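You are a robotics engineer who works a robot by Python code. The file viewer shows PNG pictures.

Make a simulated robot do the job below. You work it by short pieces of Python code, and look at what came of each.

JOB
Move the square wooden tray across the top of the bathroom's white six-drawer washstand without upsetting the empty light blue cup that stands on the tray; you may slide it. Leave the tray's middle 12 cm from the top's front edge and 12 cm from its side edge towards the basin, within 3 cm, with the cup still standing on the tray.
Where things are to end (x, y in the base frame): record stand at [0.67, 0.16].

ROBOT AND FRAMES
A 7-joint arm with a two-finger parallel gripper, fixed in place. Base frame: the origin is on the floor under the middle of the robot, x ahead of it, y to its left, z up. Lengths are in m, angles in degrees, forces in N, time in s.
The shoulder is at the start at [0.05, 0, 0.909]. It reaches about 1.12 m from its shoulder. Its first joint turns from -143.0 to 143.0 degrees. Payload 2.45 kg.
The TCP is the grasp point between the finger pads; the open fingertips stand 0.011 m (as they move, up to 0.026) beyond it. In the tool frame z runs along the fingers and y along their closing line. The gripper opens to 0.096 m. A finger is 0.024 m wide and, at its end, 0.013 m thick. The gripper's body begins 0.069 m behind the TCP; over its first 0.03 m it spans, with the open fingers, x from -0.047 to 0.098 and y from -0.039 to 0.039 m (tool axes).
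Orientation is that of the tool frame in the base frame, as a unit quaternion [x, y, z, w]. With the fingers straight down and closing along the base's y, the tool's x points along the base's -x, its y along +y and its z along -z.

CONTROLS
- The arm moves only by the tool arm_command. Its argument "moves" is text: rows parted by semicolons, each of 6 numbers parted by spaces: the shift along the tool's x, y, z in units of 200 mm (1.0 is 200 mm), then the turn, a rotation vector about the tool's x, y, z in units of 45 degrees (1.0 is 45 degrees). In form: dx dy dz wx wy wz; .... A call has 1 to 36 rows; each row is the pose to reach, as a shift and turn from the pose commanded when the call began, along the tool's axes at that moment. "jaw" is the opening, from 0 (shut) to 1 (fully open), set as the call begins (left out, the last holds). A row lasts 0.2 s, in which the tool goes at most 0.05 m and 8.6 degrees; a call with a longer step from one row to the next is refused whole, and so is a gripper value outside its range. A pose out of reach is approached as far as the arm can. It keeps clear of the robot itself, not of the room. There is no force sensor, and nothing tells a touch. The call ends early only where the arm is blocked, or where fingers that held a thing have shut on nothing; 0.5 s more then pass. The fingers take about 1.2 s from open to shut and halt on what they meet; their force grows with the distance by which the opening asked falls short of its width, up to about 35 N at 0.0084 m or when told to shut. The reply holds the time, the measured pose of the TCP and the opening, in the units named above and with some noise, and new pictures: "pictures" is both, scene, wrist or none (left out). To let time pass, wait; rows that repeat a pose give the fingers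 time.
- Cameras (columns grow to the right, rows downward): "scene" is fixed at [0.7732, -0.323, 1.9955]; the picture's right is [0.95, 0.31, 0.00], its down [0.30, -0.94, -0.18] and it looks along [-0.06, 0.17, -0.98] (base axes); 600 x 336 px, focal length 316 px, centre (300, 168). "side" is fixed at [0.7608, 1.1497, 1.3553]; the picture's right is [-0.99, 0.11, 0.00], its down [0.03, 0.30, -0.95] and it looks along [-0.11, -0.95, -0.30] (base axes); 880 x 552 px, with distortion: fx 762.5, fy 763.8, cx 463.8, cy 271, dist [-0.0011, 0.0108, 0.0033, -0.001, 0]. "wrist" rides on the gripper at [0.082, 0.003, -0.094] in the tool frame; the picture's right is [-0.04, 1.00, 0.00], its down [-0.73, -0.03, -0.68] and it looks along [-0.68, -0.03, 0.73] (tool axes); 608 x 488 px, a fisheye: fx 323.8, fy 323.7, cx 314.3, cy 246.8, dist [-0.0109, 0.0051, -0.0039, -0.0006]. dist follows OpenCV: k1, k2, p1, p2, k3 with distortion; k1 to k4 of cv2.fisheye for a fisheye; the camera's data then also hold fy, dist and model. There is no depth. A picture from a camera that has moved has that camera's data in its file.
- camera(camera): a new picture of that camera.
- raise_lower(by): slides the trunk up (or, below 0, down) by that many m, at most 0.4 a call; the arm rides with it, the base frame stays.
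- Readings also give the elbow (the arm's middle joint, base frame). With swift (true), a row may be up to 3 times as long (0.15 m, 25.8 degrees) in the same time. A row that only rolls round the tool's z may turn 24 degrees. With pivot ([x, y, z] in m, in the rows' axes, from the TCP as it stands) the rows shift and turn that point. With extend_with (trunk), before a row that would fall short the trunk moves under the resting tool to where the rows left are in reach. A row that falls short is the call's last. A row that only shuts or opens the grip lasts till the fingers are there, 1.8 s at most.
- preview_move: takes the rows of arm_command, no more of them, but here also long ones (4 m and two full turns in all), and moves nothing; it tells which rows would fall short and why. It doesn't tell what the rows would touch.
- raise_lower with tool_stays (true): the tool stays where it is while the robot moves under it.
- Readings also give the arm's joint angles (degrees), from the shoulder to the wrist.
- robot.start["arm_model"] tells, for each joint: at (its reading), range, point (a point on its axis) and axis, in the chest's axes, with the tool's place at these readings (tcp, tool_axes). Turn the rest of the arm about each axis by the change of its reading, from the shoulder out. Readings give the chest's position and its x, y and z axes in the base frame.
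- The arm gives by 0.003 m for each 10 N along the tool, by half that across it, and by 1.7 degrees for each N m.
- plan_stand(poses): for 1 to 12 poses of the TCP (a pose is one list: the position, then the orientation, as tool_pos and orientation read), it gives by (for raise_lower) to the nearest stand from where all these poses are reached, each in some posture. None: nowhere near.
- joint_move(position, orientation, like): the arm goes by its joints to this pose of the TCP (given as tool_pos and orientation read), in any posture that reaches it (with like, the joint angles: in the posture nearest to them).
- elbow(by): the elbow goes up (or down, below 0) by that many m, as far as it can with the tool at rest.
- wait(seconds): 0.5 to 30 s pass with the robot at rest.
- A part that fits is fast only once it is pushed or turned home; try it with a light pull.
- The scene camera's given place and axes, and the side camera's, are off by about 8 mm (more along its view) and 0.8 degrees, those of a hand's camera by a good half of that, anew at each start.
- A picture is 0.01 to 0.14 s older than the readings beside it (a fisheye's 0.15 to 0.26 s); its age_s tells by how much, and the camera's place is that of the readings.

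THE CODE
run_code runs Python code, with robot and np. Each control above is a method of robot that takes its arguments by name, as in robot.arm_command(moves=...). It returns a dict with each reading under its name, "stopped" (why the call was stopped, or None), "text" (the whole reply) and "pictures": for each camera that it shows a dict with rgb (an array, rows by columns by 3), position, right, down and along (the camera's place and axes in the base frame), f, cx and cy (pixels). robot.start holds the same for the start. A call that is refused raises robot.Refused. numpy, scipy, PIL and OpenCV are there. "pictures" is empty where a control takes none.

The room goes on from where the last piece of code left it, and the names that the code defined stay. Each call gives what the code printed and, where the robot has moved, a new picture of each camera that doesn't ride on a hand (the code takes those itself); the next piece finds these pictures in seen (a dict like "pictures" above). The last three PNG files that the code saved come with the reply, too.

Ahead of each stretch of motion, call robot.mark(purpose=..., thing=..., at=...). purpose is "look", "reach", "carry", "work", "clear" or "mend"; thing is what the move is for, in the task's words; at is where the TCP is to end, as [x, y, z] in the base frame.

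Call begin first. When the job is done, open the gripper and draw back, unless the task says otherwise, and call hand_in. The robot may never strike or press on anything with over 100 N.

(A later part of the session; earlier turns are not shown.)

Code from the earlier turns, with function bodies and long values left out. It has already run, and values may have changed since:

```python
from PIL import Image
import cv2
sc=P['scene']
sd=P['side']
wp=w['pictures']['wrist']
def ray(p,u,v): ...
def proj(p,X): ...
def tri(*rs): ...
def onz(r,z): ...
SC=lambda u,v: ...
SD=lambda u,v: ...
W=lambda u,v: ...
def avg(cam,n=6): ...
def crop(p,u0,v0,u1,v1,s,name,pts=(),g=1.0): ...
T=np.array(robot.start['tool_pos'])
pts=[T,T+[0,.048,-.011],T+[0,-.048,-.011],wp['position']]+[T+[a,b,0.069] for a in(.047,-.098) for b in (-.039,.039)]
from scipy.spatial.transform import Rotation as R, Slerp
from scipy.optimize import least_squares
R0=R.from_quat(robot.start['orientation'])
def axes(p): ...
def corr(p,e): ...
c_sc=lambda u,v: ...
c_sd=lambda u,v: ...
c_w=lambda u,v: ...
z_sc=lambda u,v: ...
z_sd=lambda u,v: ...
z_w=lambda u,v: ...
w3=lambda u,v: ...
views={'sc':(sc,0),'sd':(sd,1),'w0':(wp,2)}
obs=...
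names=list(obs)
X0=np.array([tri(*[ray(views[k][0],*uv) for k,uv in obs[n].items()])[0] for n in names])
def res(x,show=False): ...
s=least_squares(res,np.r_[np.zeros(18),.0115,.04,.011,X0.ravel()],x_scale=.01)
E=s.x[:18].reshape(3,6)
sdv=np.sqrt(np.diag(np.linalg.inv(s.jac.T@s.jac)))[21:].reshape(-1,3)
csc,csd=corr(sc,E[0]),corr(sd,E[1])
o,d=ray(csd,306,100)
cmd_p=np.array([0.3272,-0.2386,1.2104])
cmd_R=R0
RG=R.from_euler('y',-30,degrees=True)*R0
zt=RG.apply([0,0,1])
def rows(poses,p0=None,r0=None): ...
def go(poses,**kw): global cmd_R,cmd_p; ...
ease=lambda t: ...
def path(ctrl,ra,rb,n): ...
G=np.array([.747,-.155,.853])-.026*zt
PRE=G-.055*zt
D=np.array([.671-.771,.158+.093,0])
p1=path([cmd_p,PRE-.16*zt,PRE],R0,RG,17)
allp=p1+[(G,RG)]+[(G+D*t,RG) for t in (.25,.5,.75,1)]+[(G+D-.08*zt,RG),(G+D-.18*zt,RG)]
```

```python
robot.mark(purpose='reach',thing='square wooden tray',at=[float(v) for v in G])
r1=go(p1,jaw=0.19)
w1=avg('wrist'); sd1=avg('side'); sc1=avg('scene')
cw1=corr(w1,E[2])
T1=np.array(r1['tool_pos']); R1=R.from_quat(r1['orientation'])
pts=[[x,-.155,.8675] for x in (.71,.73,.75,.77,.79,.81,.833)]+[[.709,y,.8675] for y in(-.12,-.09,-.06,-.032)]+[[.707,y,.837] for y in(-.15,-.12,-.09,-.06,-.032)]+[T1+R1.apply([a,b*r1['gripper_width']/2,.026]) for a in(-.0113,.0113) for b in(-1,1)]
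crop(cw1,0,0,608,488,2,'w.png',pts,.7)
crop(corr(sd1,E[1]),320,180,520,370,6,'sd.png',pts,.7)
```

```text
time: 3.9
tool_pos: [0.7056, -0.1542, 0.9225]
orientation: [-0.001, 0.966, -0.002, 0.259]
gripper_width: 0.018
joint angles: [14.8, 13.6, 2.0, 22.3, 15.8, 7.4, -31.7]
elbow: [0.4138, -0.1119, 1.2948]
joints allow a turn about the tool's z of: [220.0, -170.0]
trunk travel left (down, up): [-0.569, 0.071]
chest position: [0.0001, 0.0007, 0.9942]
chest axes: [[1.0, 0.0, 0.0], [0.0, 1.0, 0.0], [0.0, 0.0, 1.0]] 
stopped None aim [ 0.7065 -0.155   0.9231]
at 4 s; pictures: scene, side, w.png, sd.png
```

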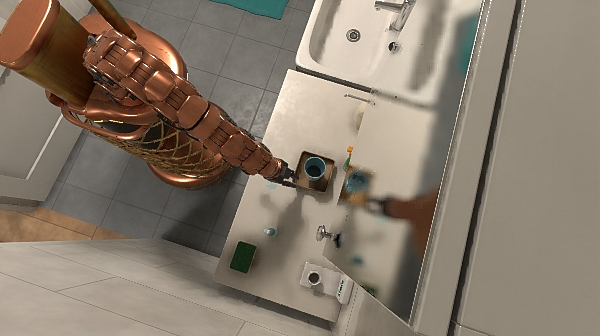

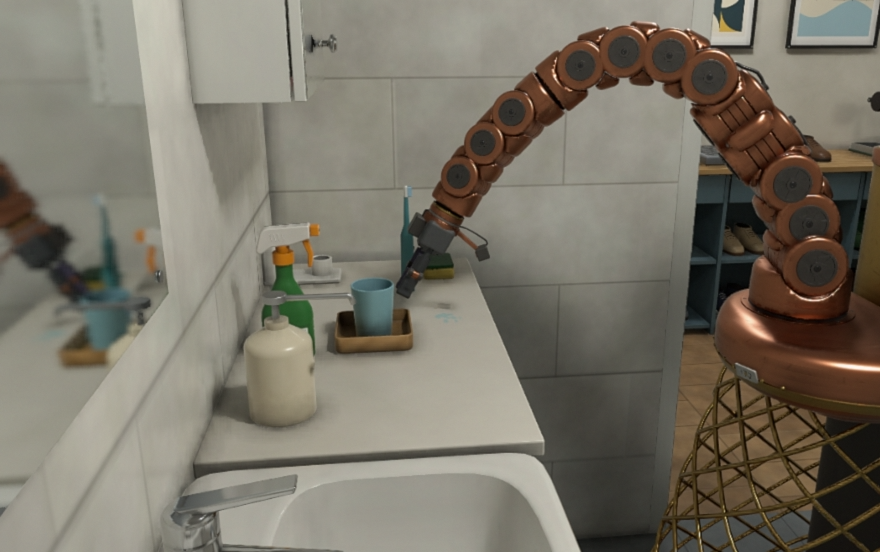

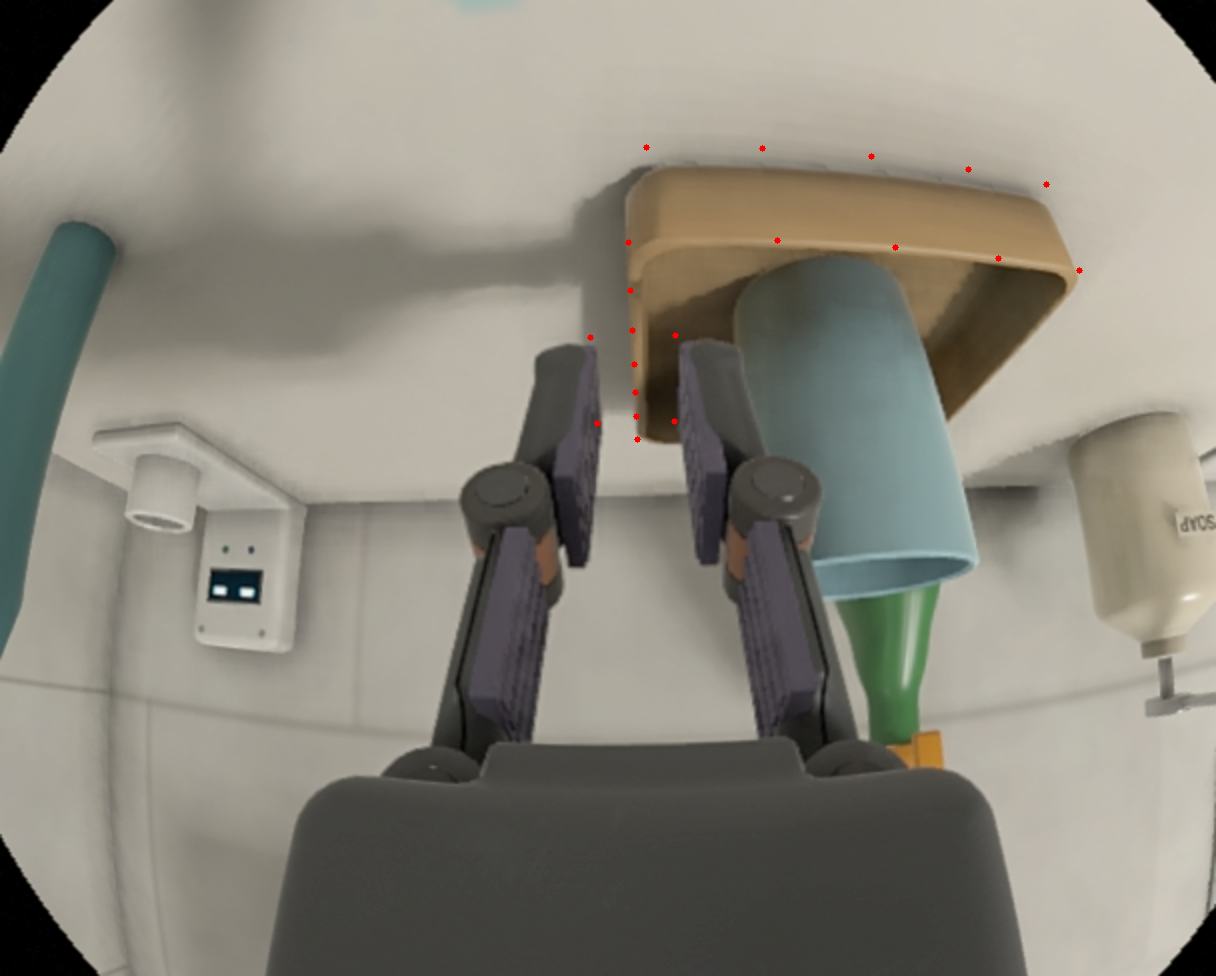

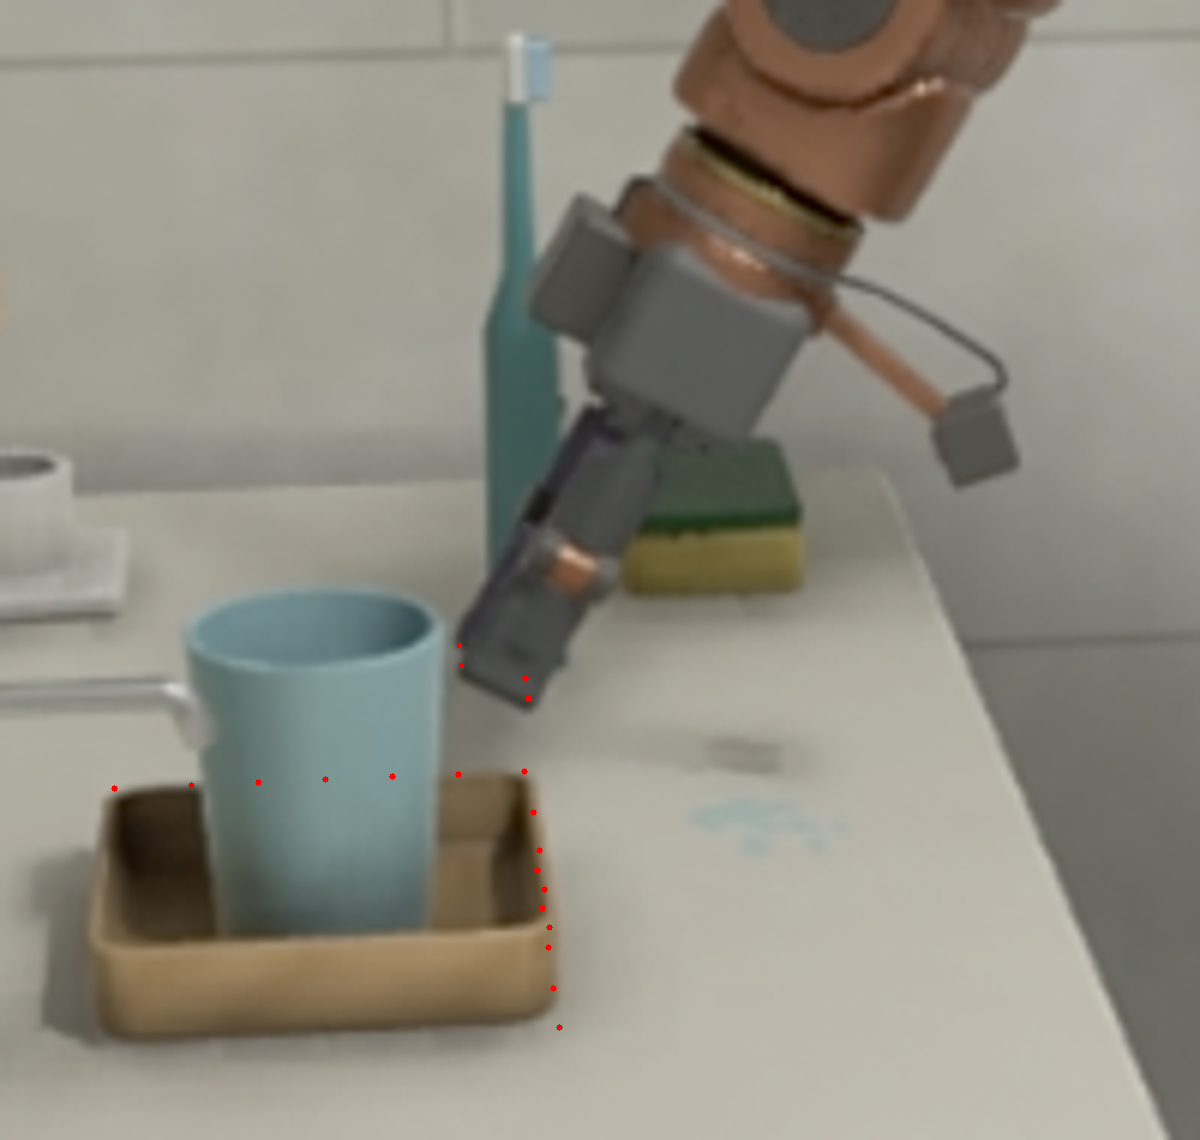

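```python
def ony(r,y):
    o,d=r; return (o+d*(y-o[1])/d[1]).round(4)
print('side floor',ony(ray(csd,320+465/6,180+843/6),-.152),'rim',ony(ray(csd,320+465/6,180+777/6),-.155))
for y in(-.034,-.037): print('wrist floor',ony(ray(cw1,970/2,266/2),y),ony(ray(cw1,922/2,325/2),y))
print('rim +y',onz(ray(cw1,1040/2,320/2),.8675),onz(ray(cw1,960/2,408/2),.8675))
print('rim -y',onz(ray(cw1,636/2,290/2),.8675),onz(ray(cw1,641/2,420/2),.8675))
print('rim front',onz(ray(cw1,720/2,242/2),.8675),onz(ray(cw1,1000/2,260/2),.8675))
crop(cw1,280,60,560,240,5,'w.png',[],.6)
```

```text
side floor [ 0.7288 -0.152   0.8463] rim [ 0.7282 -0.155   0.8665]
wrist floor [ 0.7603 -0.034   0.8301] [ 0.8091 -0.034   0.8258]
wrist floor [ 0.7561 -0.037   0.8335] [ 0.8036 -0.037   0.8293]
rim +y [ 0.736  -0.0302  0.8675] [ 0.8022 -0.0288  0.8675]
rim -y [ 0.7297 -0.1537  0.8675] [ 0.8135 -0.1535  0.8675]
rim front [ 0.7101 -0.1337  0.8675] [ 0.7097 -0.0592  0.8675]
at 4 s; pictures: w.png
```

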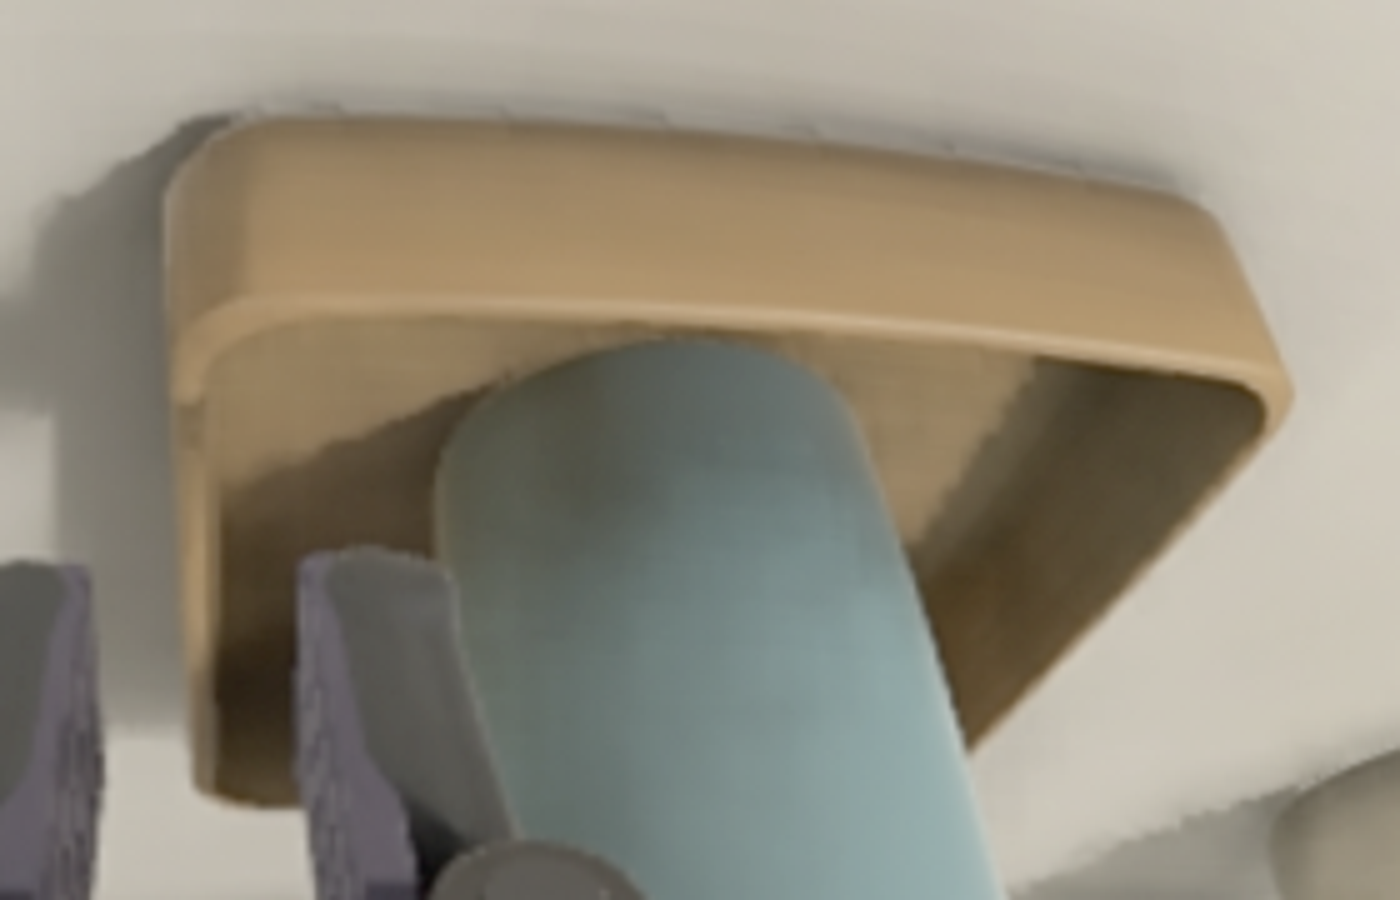

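```python
G=np.array([.747,-.155,.8553])-.026*zt
robot.mark(purpose='reach',thing='square wooden tray',at=[float(v) for v in G])
r2=go(path([cmd_p,G],RG,RG,5))
w2=avg('wrist'); sd2=avg('side')
cw2=corr(w2,E[2])
crop(cw2,0,0,608,488,2,'w.png',pts[:11],.7)
crop(corr(sd2,E[1]),320,210,520,370,6,'sd.png',[],.7)
```

```text
time: 5.3
tool_pos: [0.735, -0.1554, 0.8761]
orientation: [-0.002, 0.966, 0.0, 0.258]
gripper_width: 0.018
joint angles: [13.3, 16.2, 2.6, 20.7, 15.9, 6.8, -31.9]
elbow: [0.4467, -0.1191, 1.2584]
joints allow a turn about the tool's z of: [220.0, -160.0]
trunk travel left (down, up): [-0.569, 0.071]
chest position: [0.0002, 0.0007, 0.9942]
chest axes: [[1.0, 0.0, -0.0001], [0.0, 1.0, 0.0], [0.0001, 0.0, 1.0]] 
stopped None aim [ 0.734  -0.155   0.8778]
at 5 s; pictures: scene, side, w.png, sd.png
```

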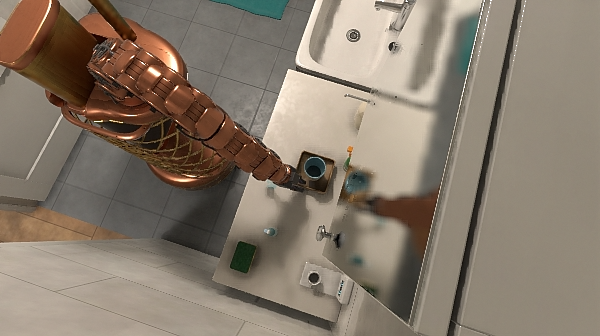

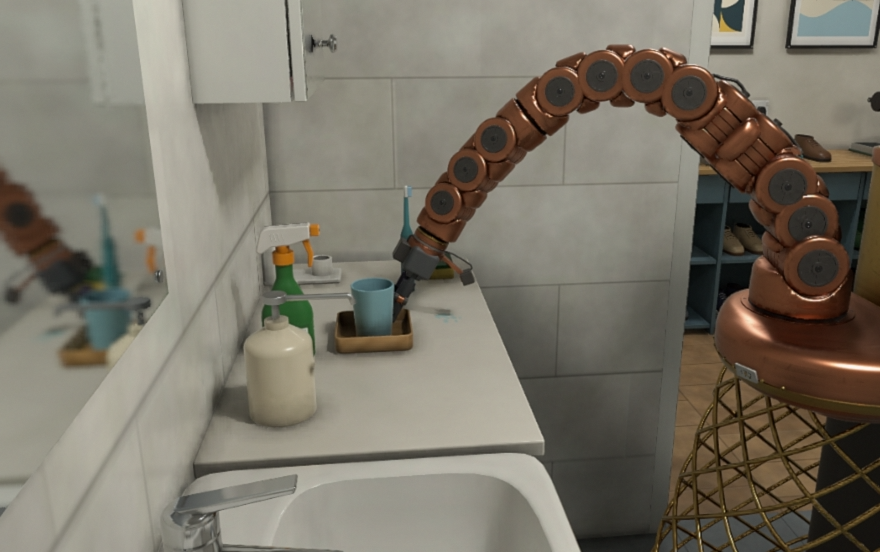

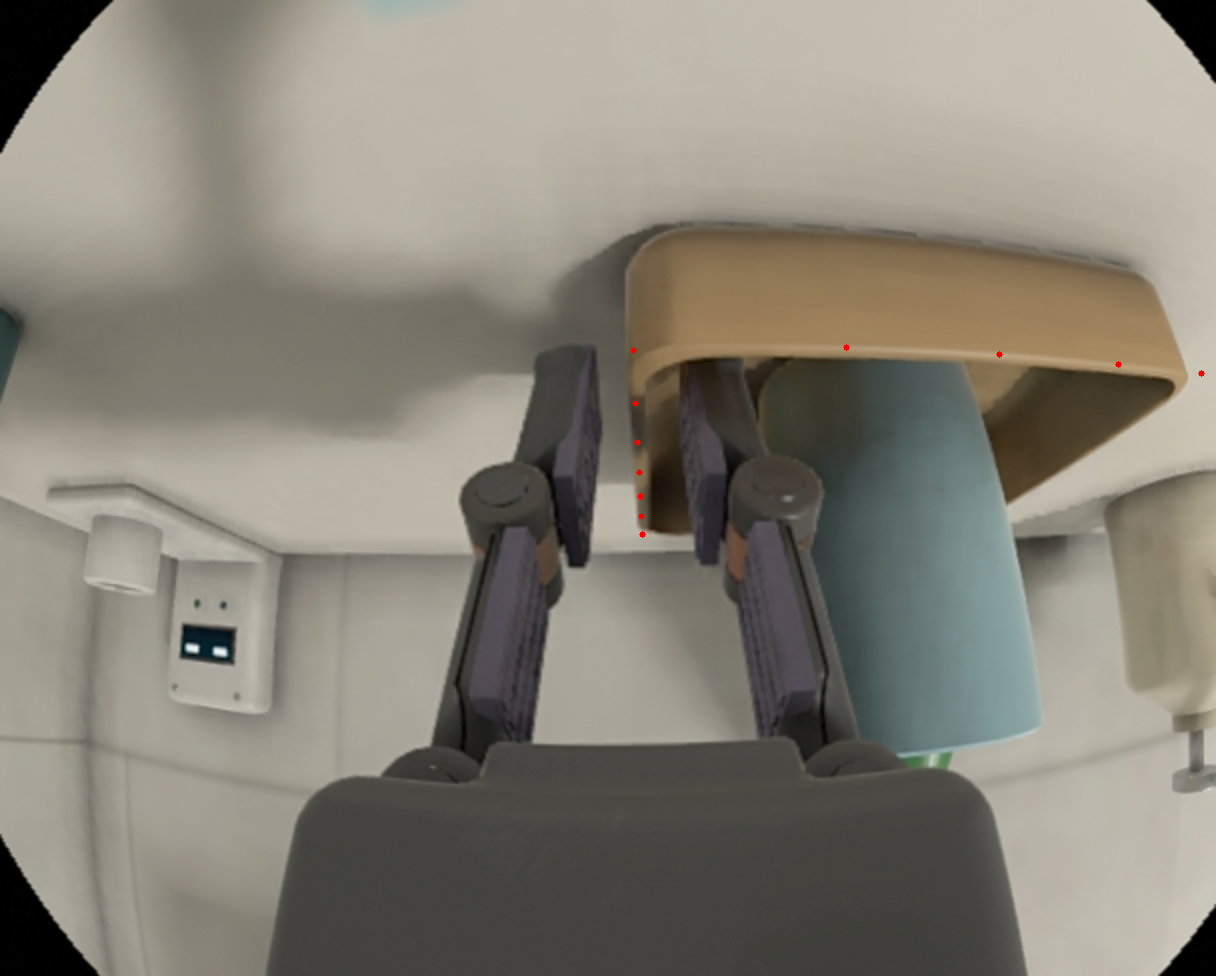

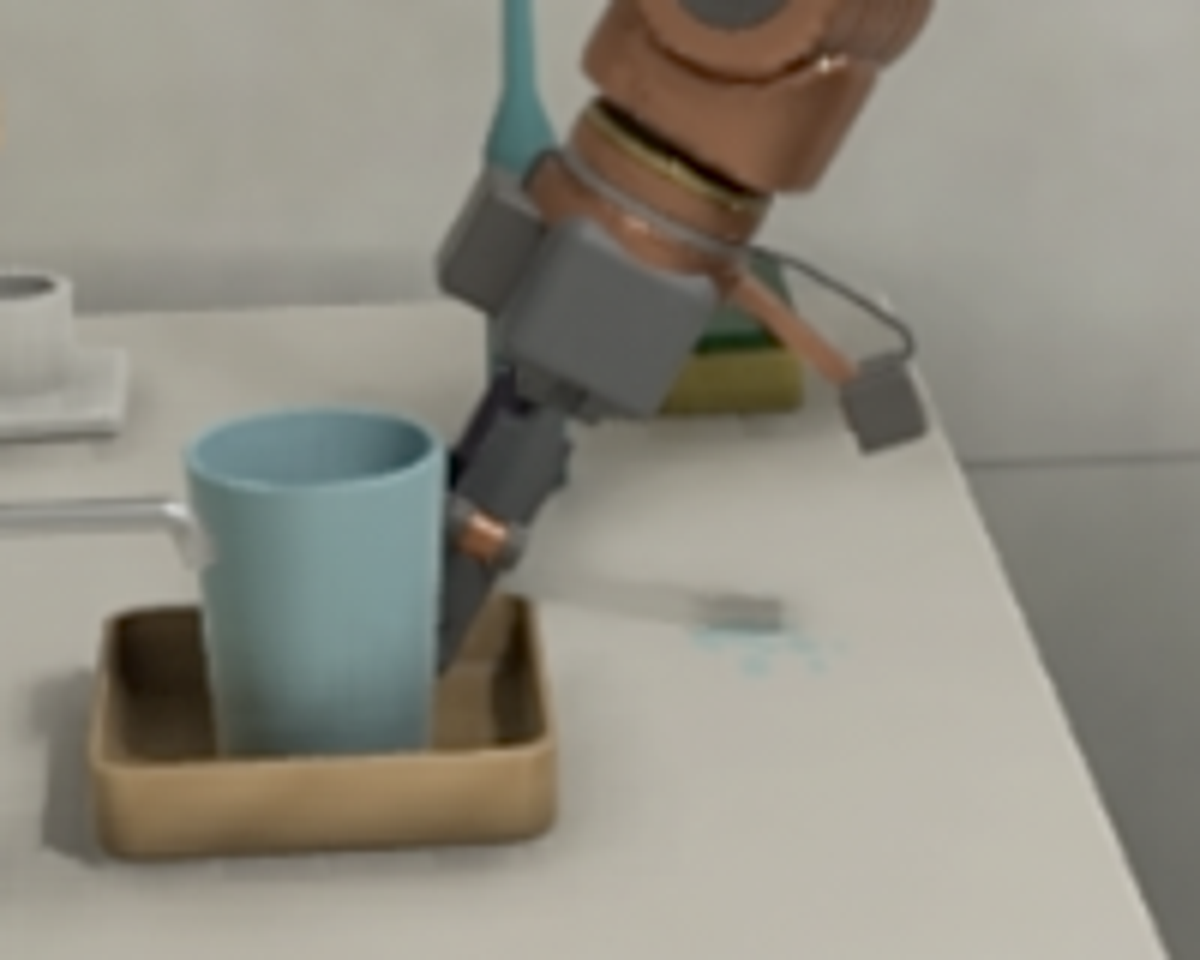

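```python
r3=go([(cmd_p,RG)],jaw=0.0)
w3p=avg('wrist'); sd3=avg('side')
crop(corr(w3p,E[2]),0,0,608,488,2,'w.png',[],.7)
crop(corr(sd3,E[1]),320,210,520,370,6,'sd.png',[],.7)
```

```text
time: 6.3
tool_pos: [0.7341, -0.154, 0.8788]
orientation: [-0.002, 0.966, 0.0, 0.258]
gripper_width: 0.0041
joint angles: [13.4, 16.2, 2.6, 20.7, 15.9, 6.8, -31.8]
elbow: [0.445, -0.1146, 1.257]
joints allow a turn about the tool's z of: [220.0, -160.0]
trunk travel left (down, up): [-0.569, 0.071]
chest position: [0.0002, 0.0007, 0.9942]
chest axes: [[1.0, 0.0, -0.0001], [0.0, 1.0, 0.0], [0.0001, 0.0, 1.0]] 
stopped None aim [ 0.734  -0.155   0.8778]
at 6 s; pictures: scene, side, w.png, sd.png
```

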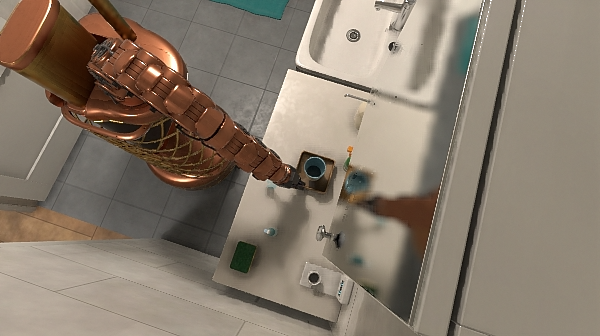

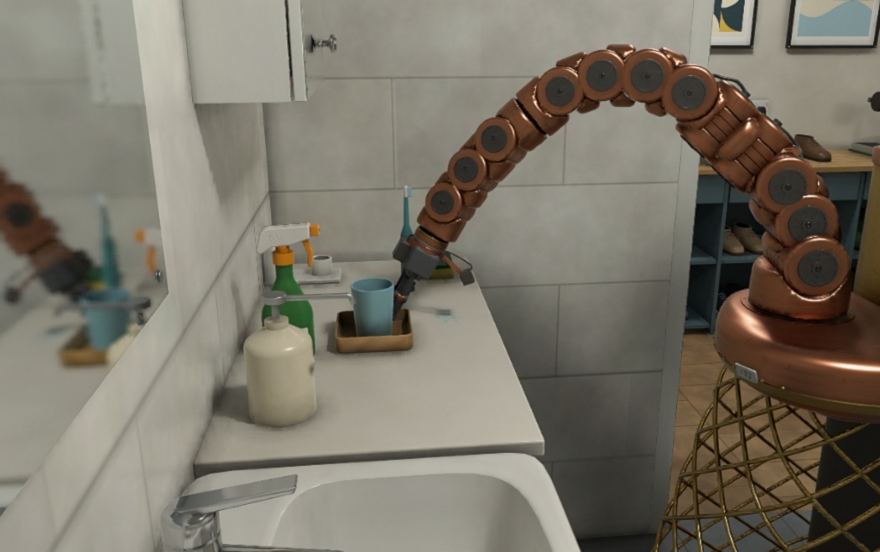

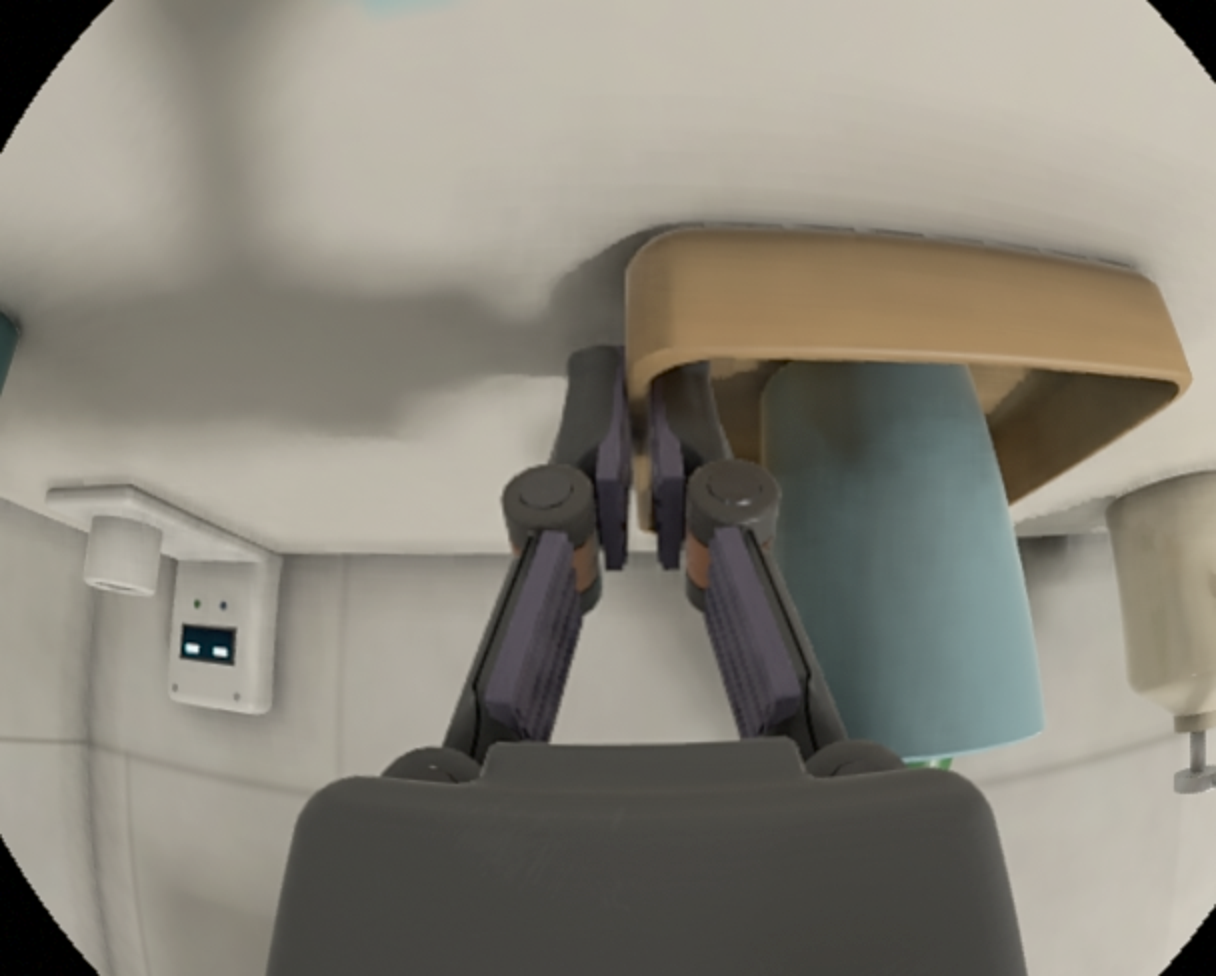

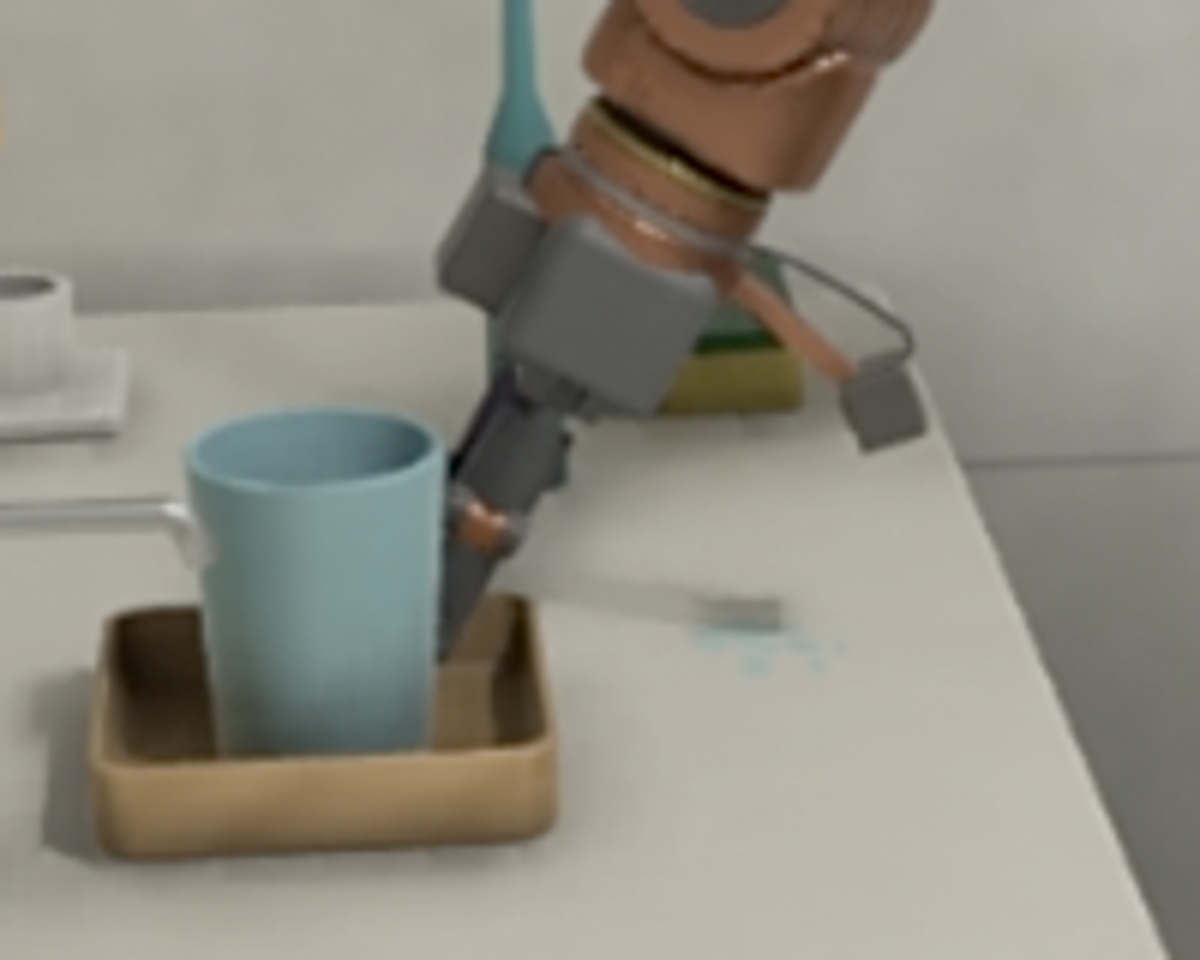

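```python
END=G+np.array([-.1005,.250,0])
robot.mark(purpose='carry',thing='square wooden tray with the light blue cup',at=[float(v) for v in END])
r4=go(path([cmd_p,END],RG,RG,22))
w4=avg('wrist'); sd4=avg('side'); sc4=avg('scene')
gp=[[.67+a,.16+b,.8675] for a in(-.061,.061) for b in(-.061,.061)]+[[.67,.16,.9367]]
crop(corr(w4,E[2]),0,0,608,488,2,'w.png',gp,.7)
crop(corr(sd4,E[1]),370,260,570,470,5,'sd.png',gp,.7)
crop(corr(sc4,E[0]),260,55,360,155,10,'sc.png',gp,1)
```

```text
time: 11.0
tool_pos: [0.6333, 0.0949, 0.8787]
orientation: [0.0, 0.966, -0.002, 0.259]
gripper_width: 0.0041
joint angles: [-8.8, 11.3, -6.2, 28.7, 30.5, 0.7, -11.9]
elbow: [0.3819, 0.0972, 1.291]
joints allow a turn about the tool's z of: [220.0, -260.0]
trunk travel left (down, up): [-0.569, 0.071]
chest position: [-0.0, 0.0007, 0.9942]
chest axes: [[1.0, -0.0001, 0.0001], [0.0001, 1.0, 0.0], [-0.0001, 0.0, 1.0]] 
stopped None aim [0.6335 0.095  0.8778]
at 11 s; pictures: scene, side, w.png, sd.png, sc.png
```

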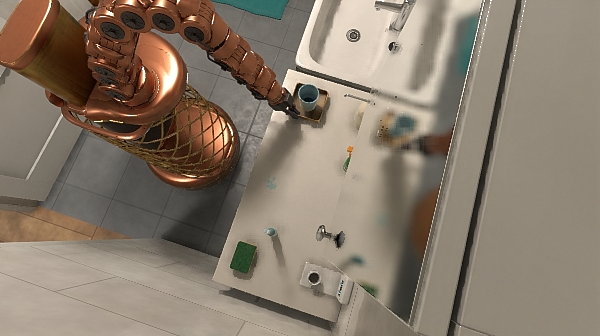

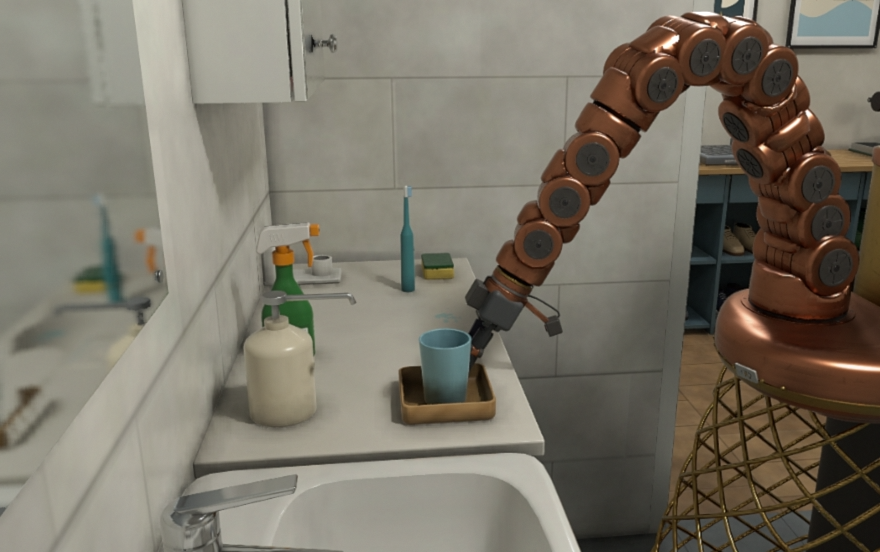

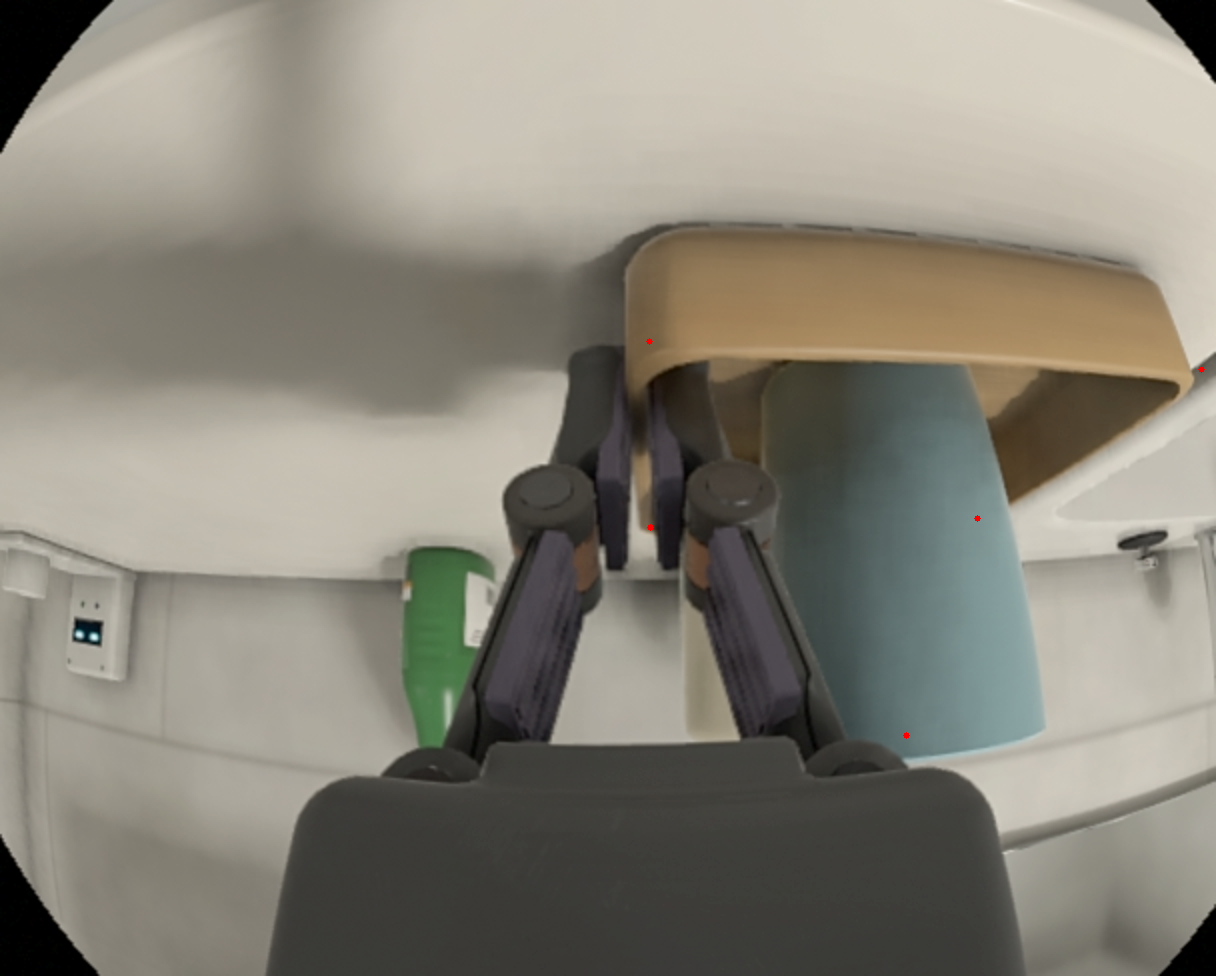

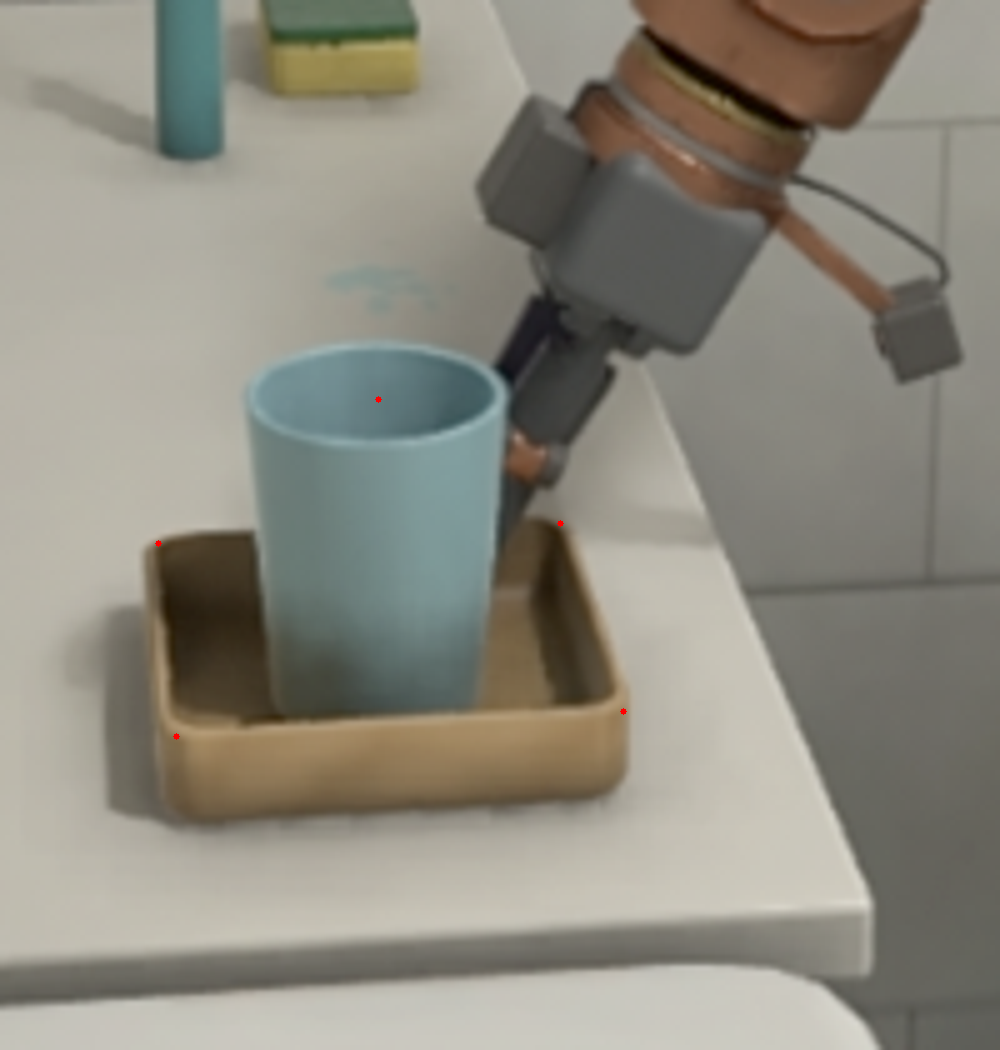

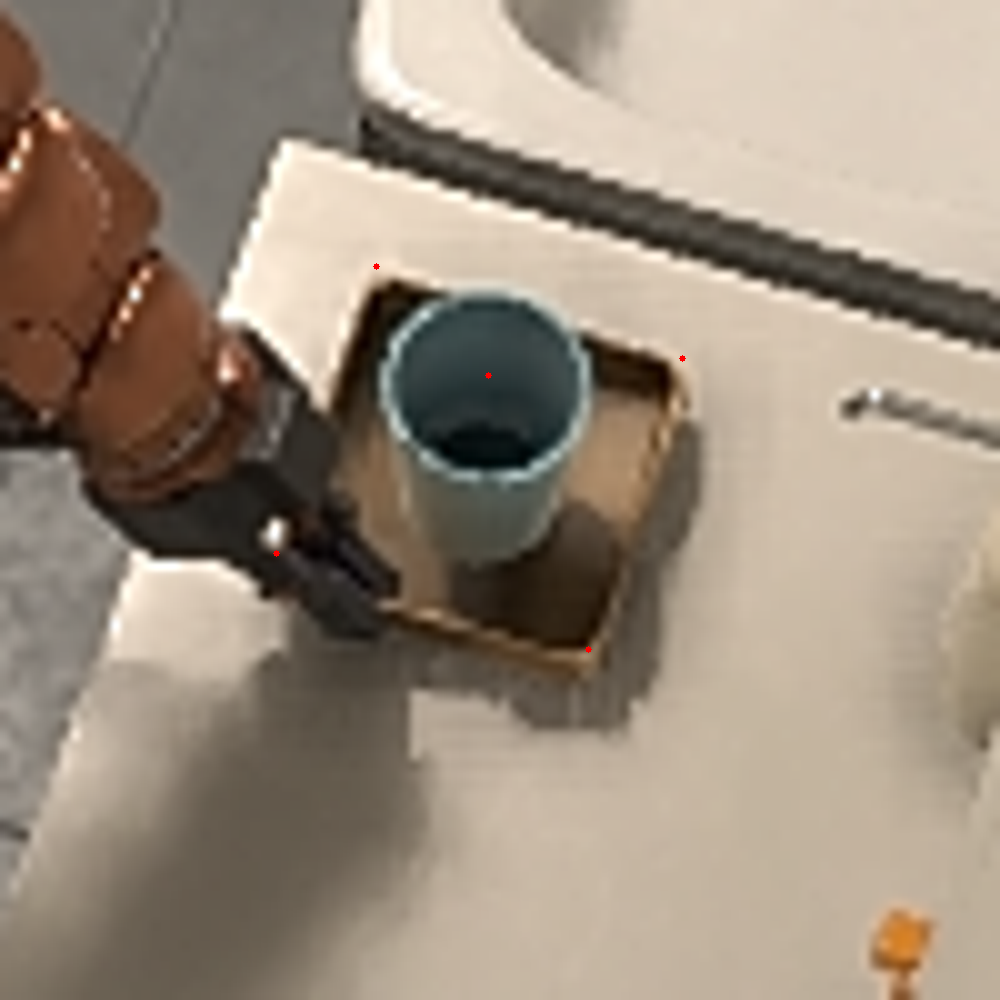

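```python
B1=END-.11*zt; B2=B1+np.array([-.06,-.01,.08])
pa=path([END,B1],RG,RG,6); pb=path([B1,B2],RG,RG,6)
pv=robot.preview_move(moves=rows(pa+pb))['text']; print(pv)
assert 'every row' in pv
robot.mark(purpose='clear',thing='square wooden tray',at=[float(v) for v in B2])
r5=go([(cmd_p,RG)],jaw=0.19)
assert r5['gripper_width']>0.014
r6=go(pa)
assert r6['stopped'] is None
r7=go(pb,jaw=1.0)
w7=avg('wrist'); sd7=avg('side'); sc7=avg('scene')
crop(corr(w7,E[2]),0,0,608,488,2,'w.png',gp,.7)
crop(corr(sd7,E[1]),370,260,570,470,5,'sd.png',gp,.7)
crop(corr(sc7,E[0]),260,55,360,155,10,'sc.png',gp,1)
```

```text
every row is in reach
time: 11.8
tool_pos: [0.6325, 0.0952, 0.8768]
orientation: [0.0, 0.966, -0.002, 0.259]
gripper_width: 0.0182
joint angles: [-8.8, 11.3, -6.2, 28.7, 30.5, 0.7, -11.9]
elbow: [0.3819, 0.0972, 1.291]
joints allow a turn about the tool's z of: [220.0, -260.0]
trunk travel left (down, up): [-0.569, 0.071]
chest position: [0.0001, 0.0008, 0.9942]
chest axes: [[1.0, 0.0001, 0.0], [-0.0001, 1.0, -0.0001], [0.0, 0.0001, 1.0]] 
stopped None aim [0.6335 0.095  0.8778]
time: 13.5
tool_pos: [0.5768, 0.0942, 0.9741]
orientation: [0.0, 0.966, -0.001, 0.259]
gripper_width: 0.0182
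joint angles: [-9.6, 5.5, -9.4, 30.6, 37.3, 4.5, -14.6]
elbow: [0.2965, 0.1049, 1.361]
joints allow a turn about the tool's z of: [210.0, -240.0]
trunk travel left (down, up): [-0.569, 0.071]
chest position: [0.0001, 0.0008, 0.9947]
chest axes: [[1.0, 0.0, 0.0], [0.0, 1.0, -0.0001], [0.0, 0.0001, 1.0]] 
stopped None aim [0.5785 0.095  0.9731]
time: 15.1
tool_pos: [0.5168, 0.0833, 1.0533]
orientation: [-0.003, 0.966, -0.001, 0.257]
gripper_width: 0.0957
joint angles: [-9.7, 0.3, -11.9, 31.6, 36.5, 8.9, -13.0]
elbow: [0.2102, 0.1045, 1.4106]
joints allow a turn about the tool's z of: [210.0, -230.0]
trunk travel left (down, up): [-0.569, 0.071]
chest position: [0.0001, 0.0008, 0.9947]
chest axes: [[1.0, 0.0, 0.0], [0.0, 1.0, -0.0002], [0.0, 0.0002, 1.0]] 
stopped None aim [0.5185 0.085  1.0531]
at 15 s; pictures: scene, side, w.png, sd.png, sc.png
```

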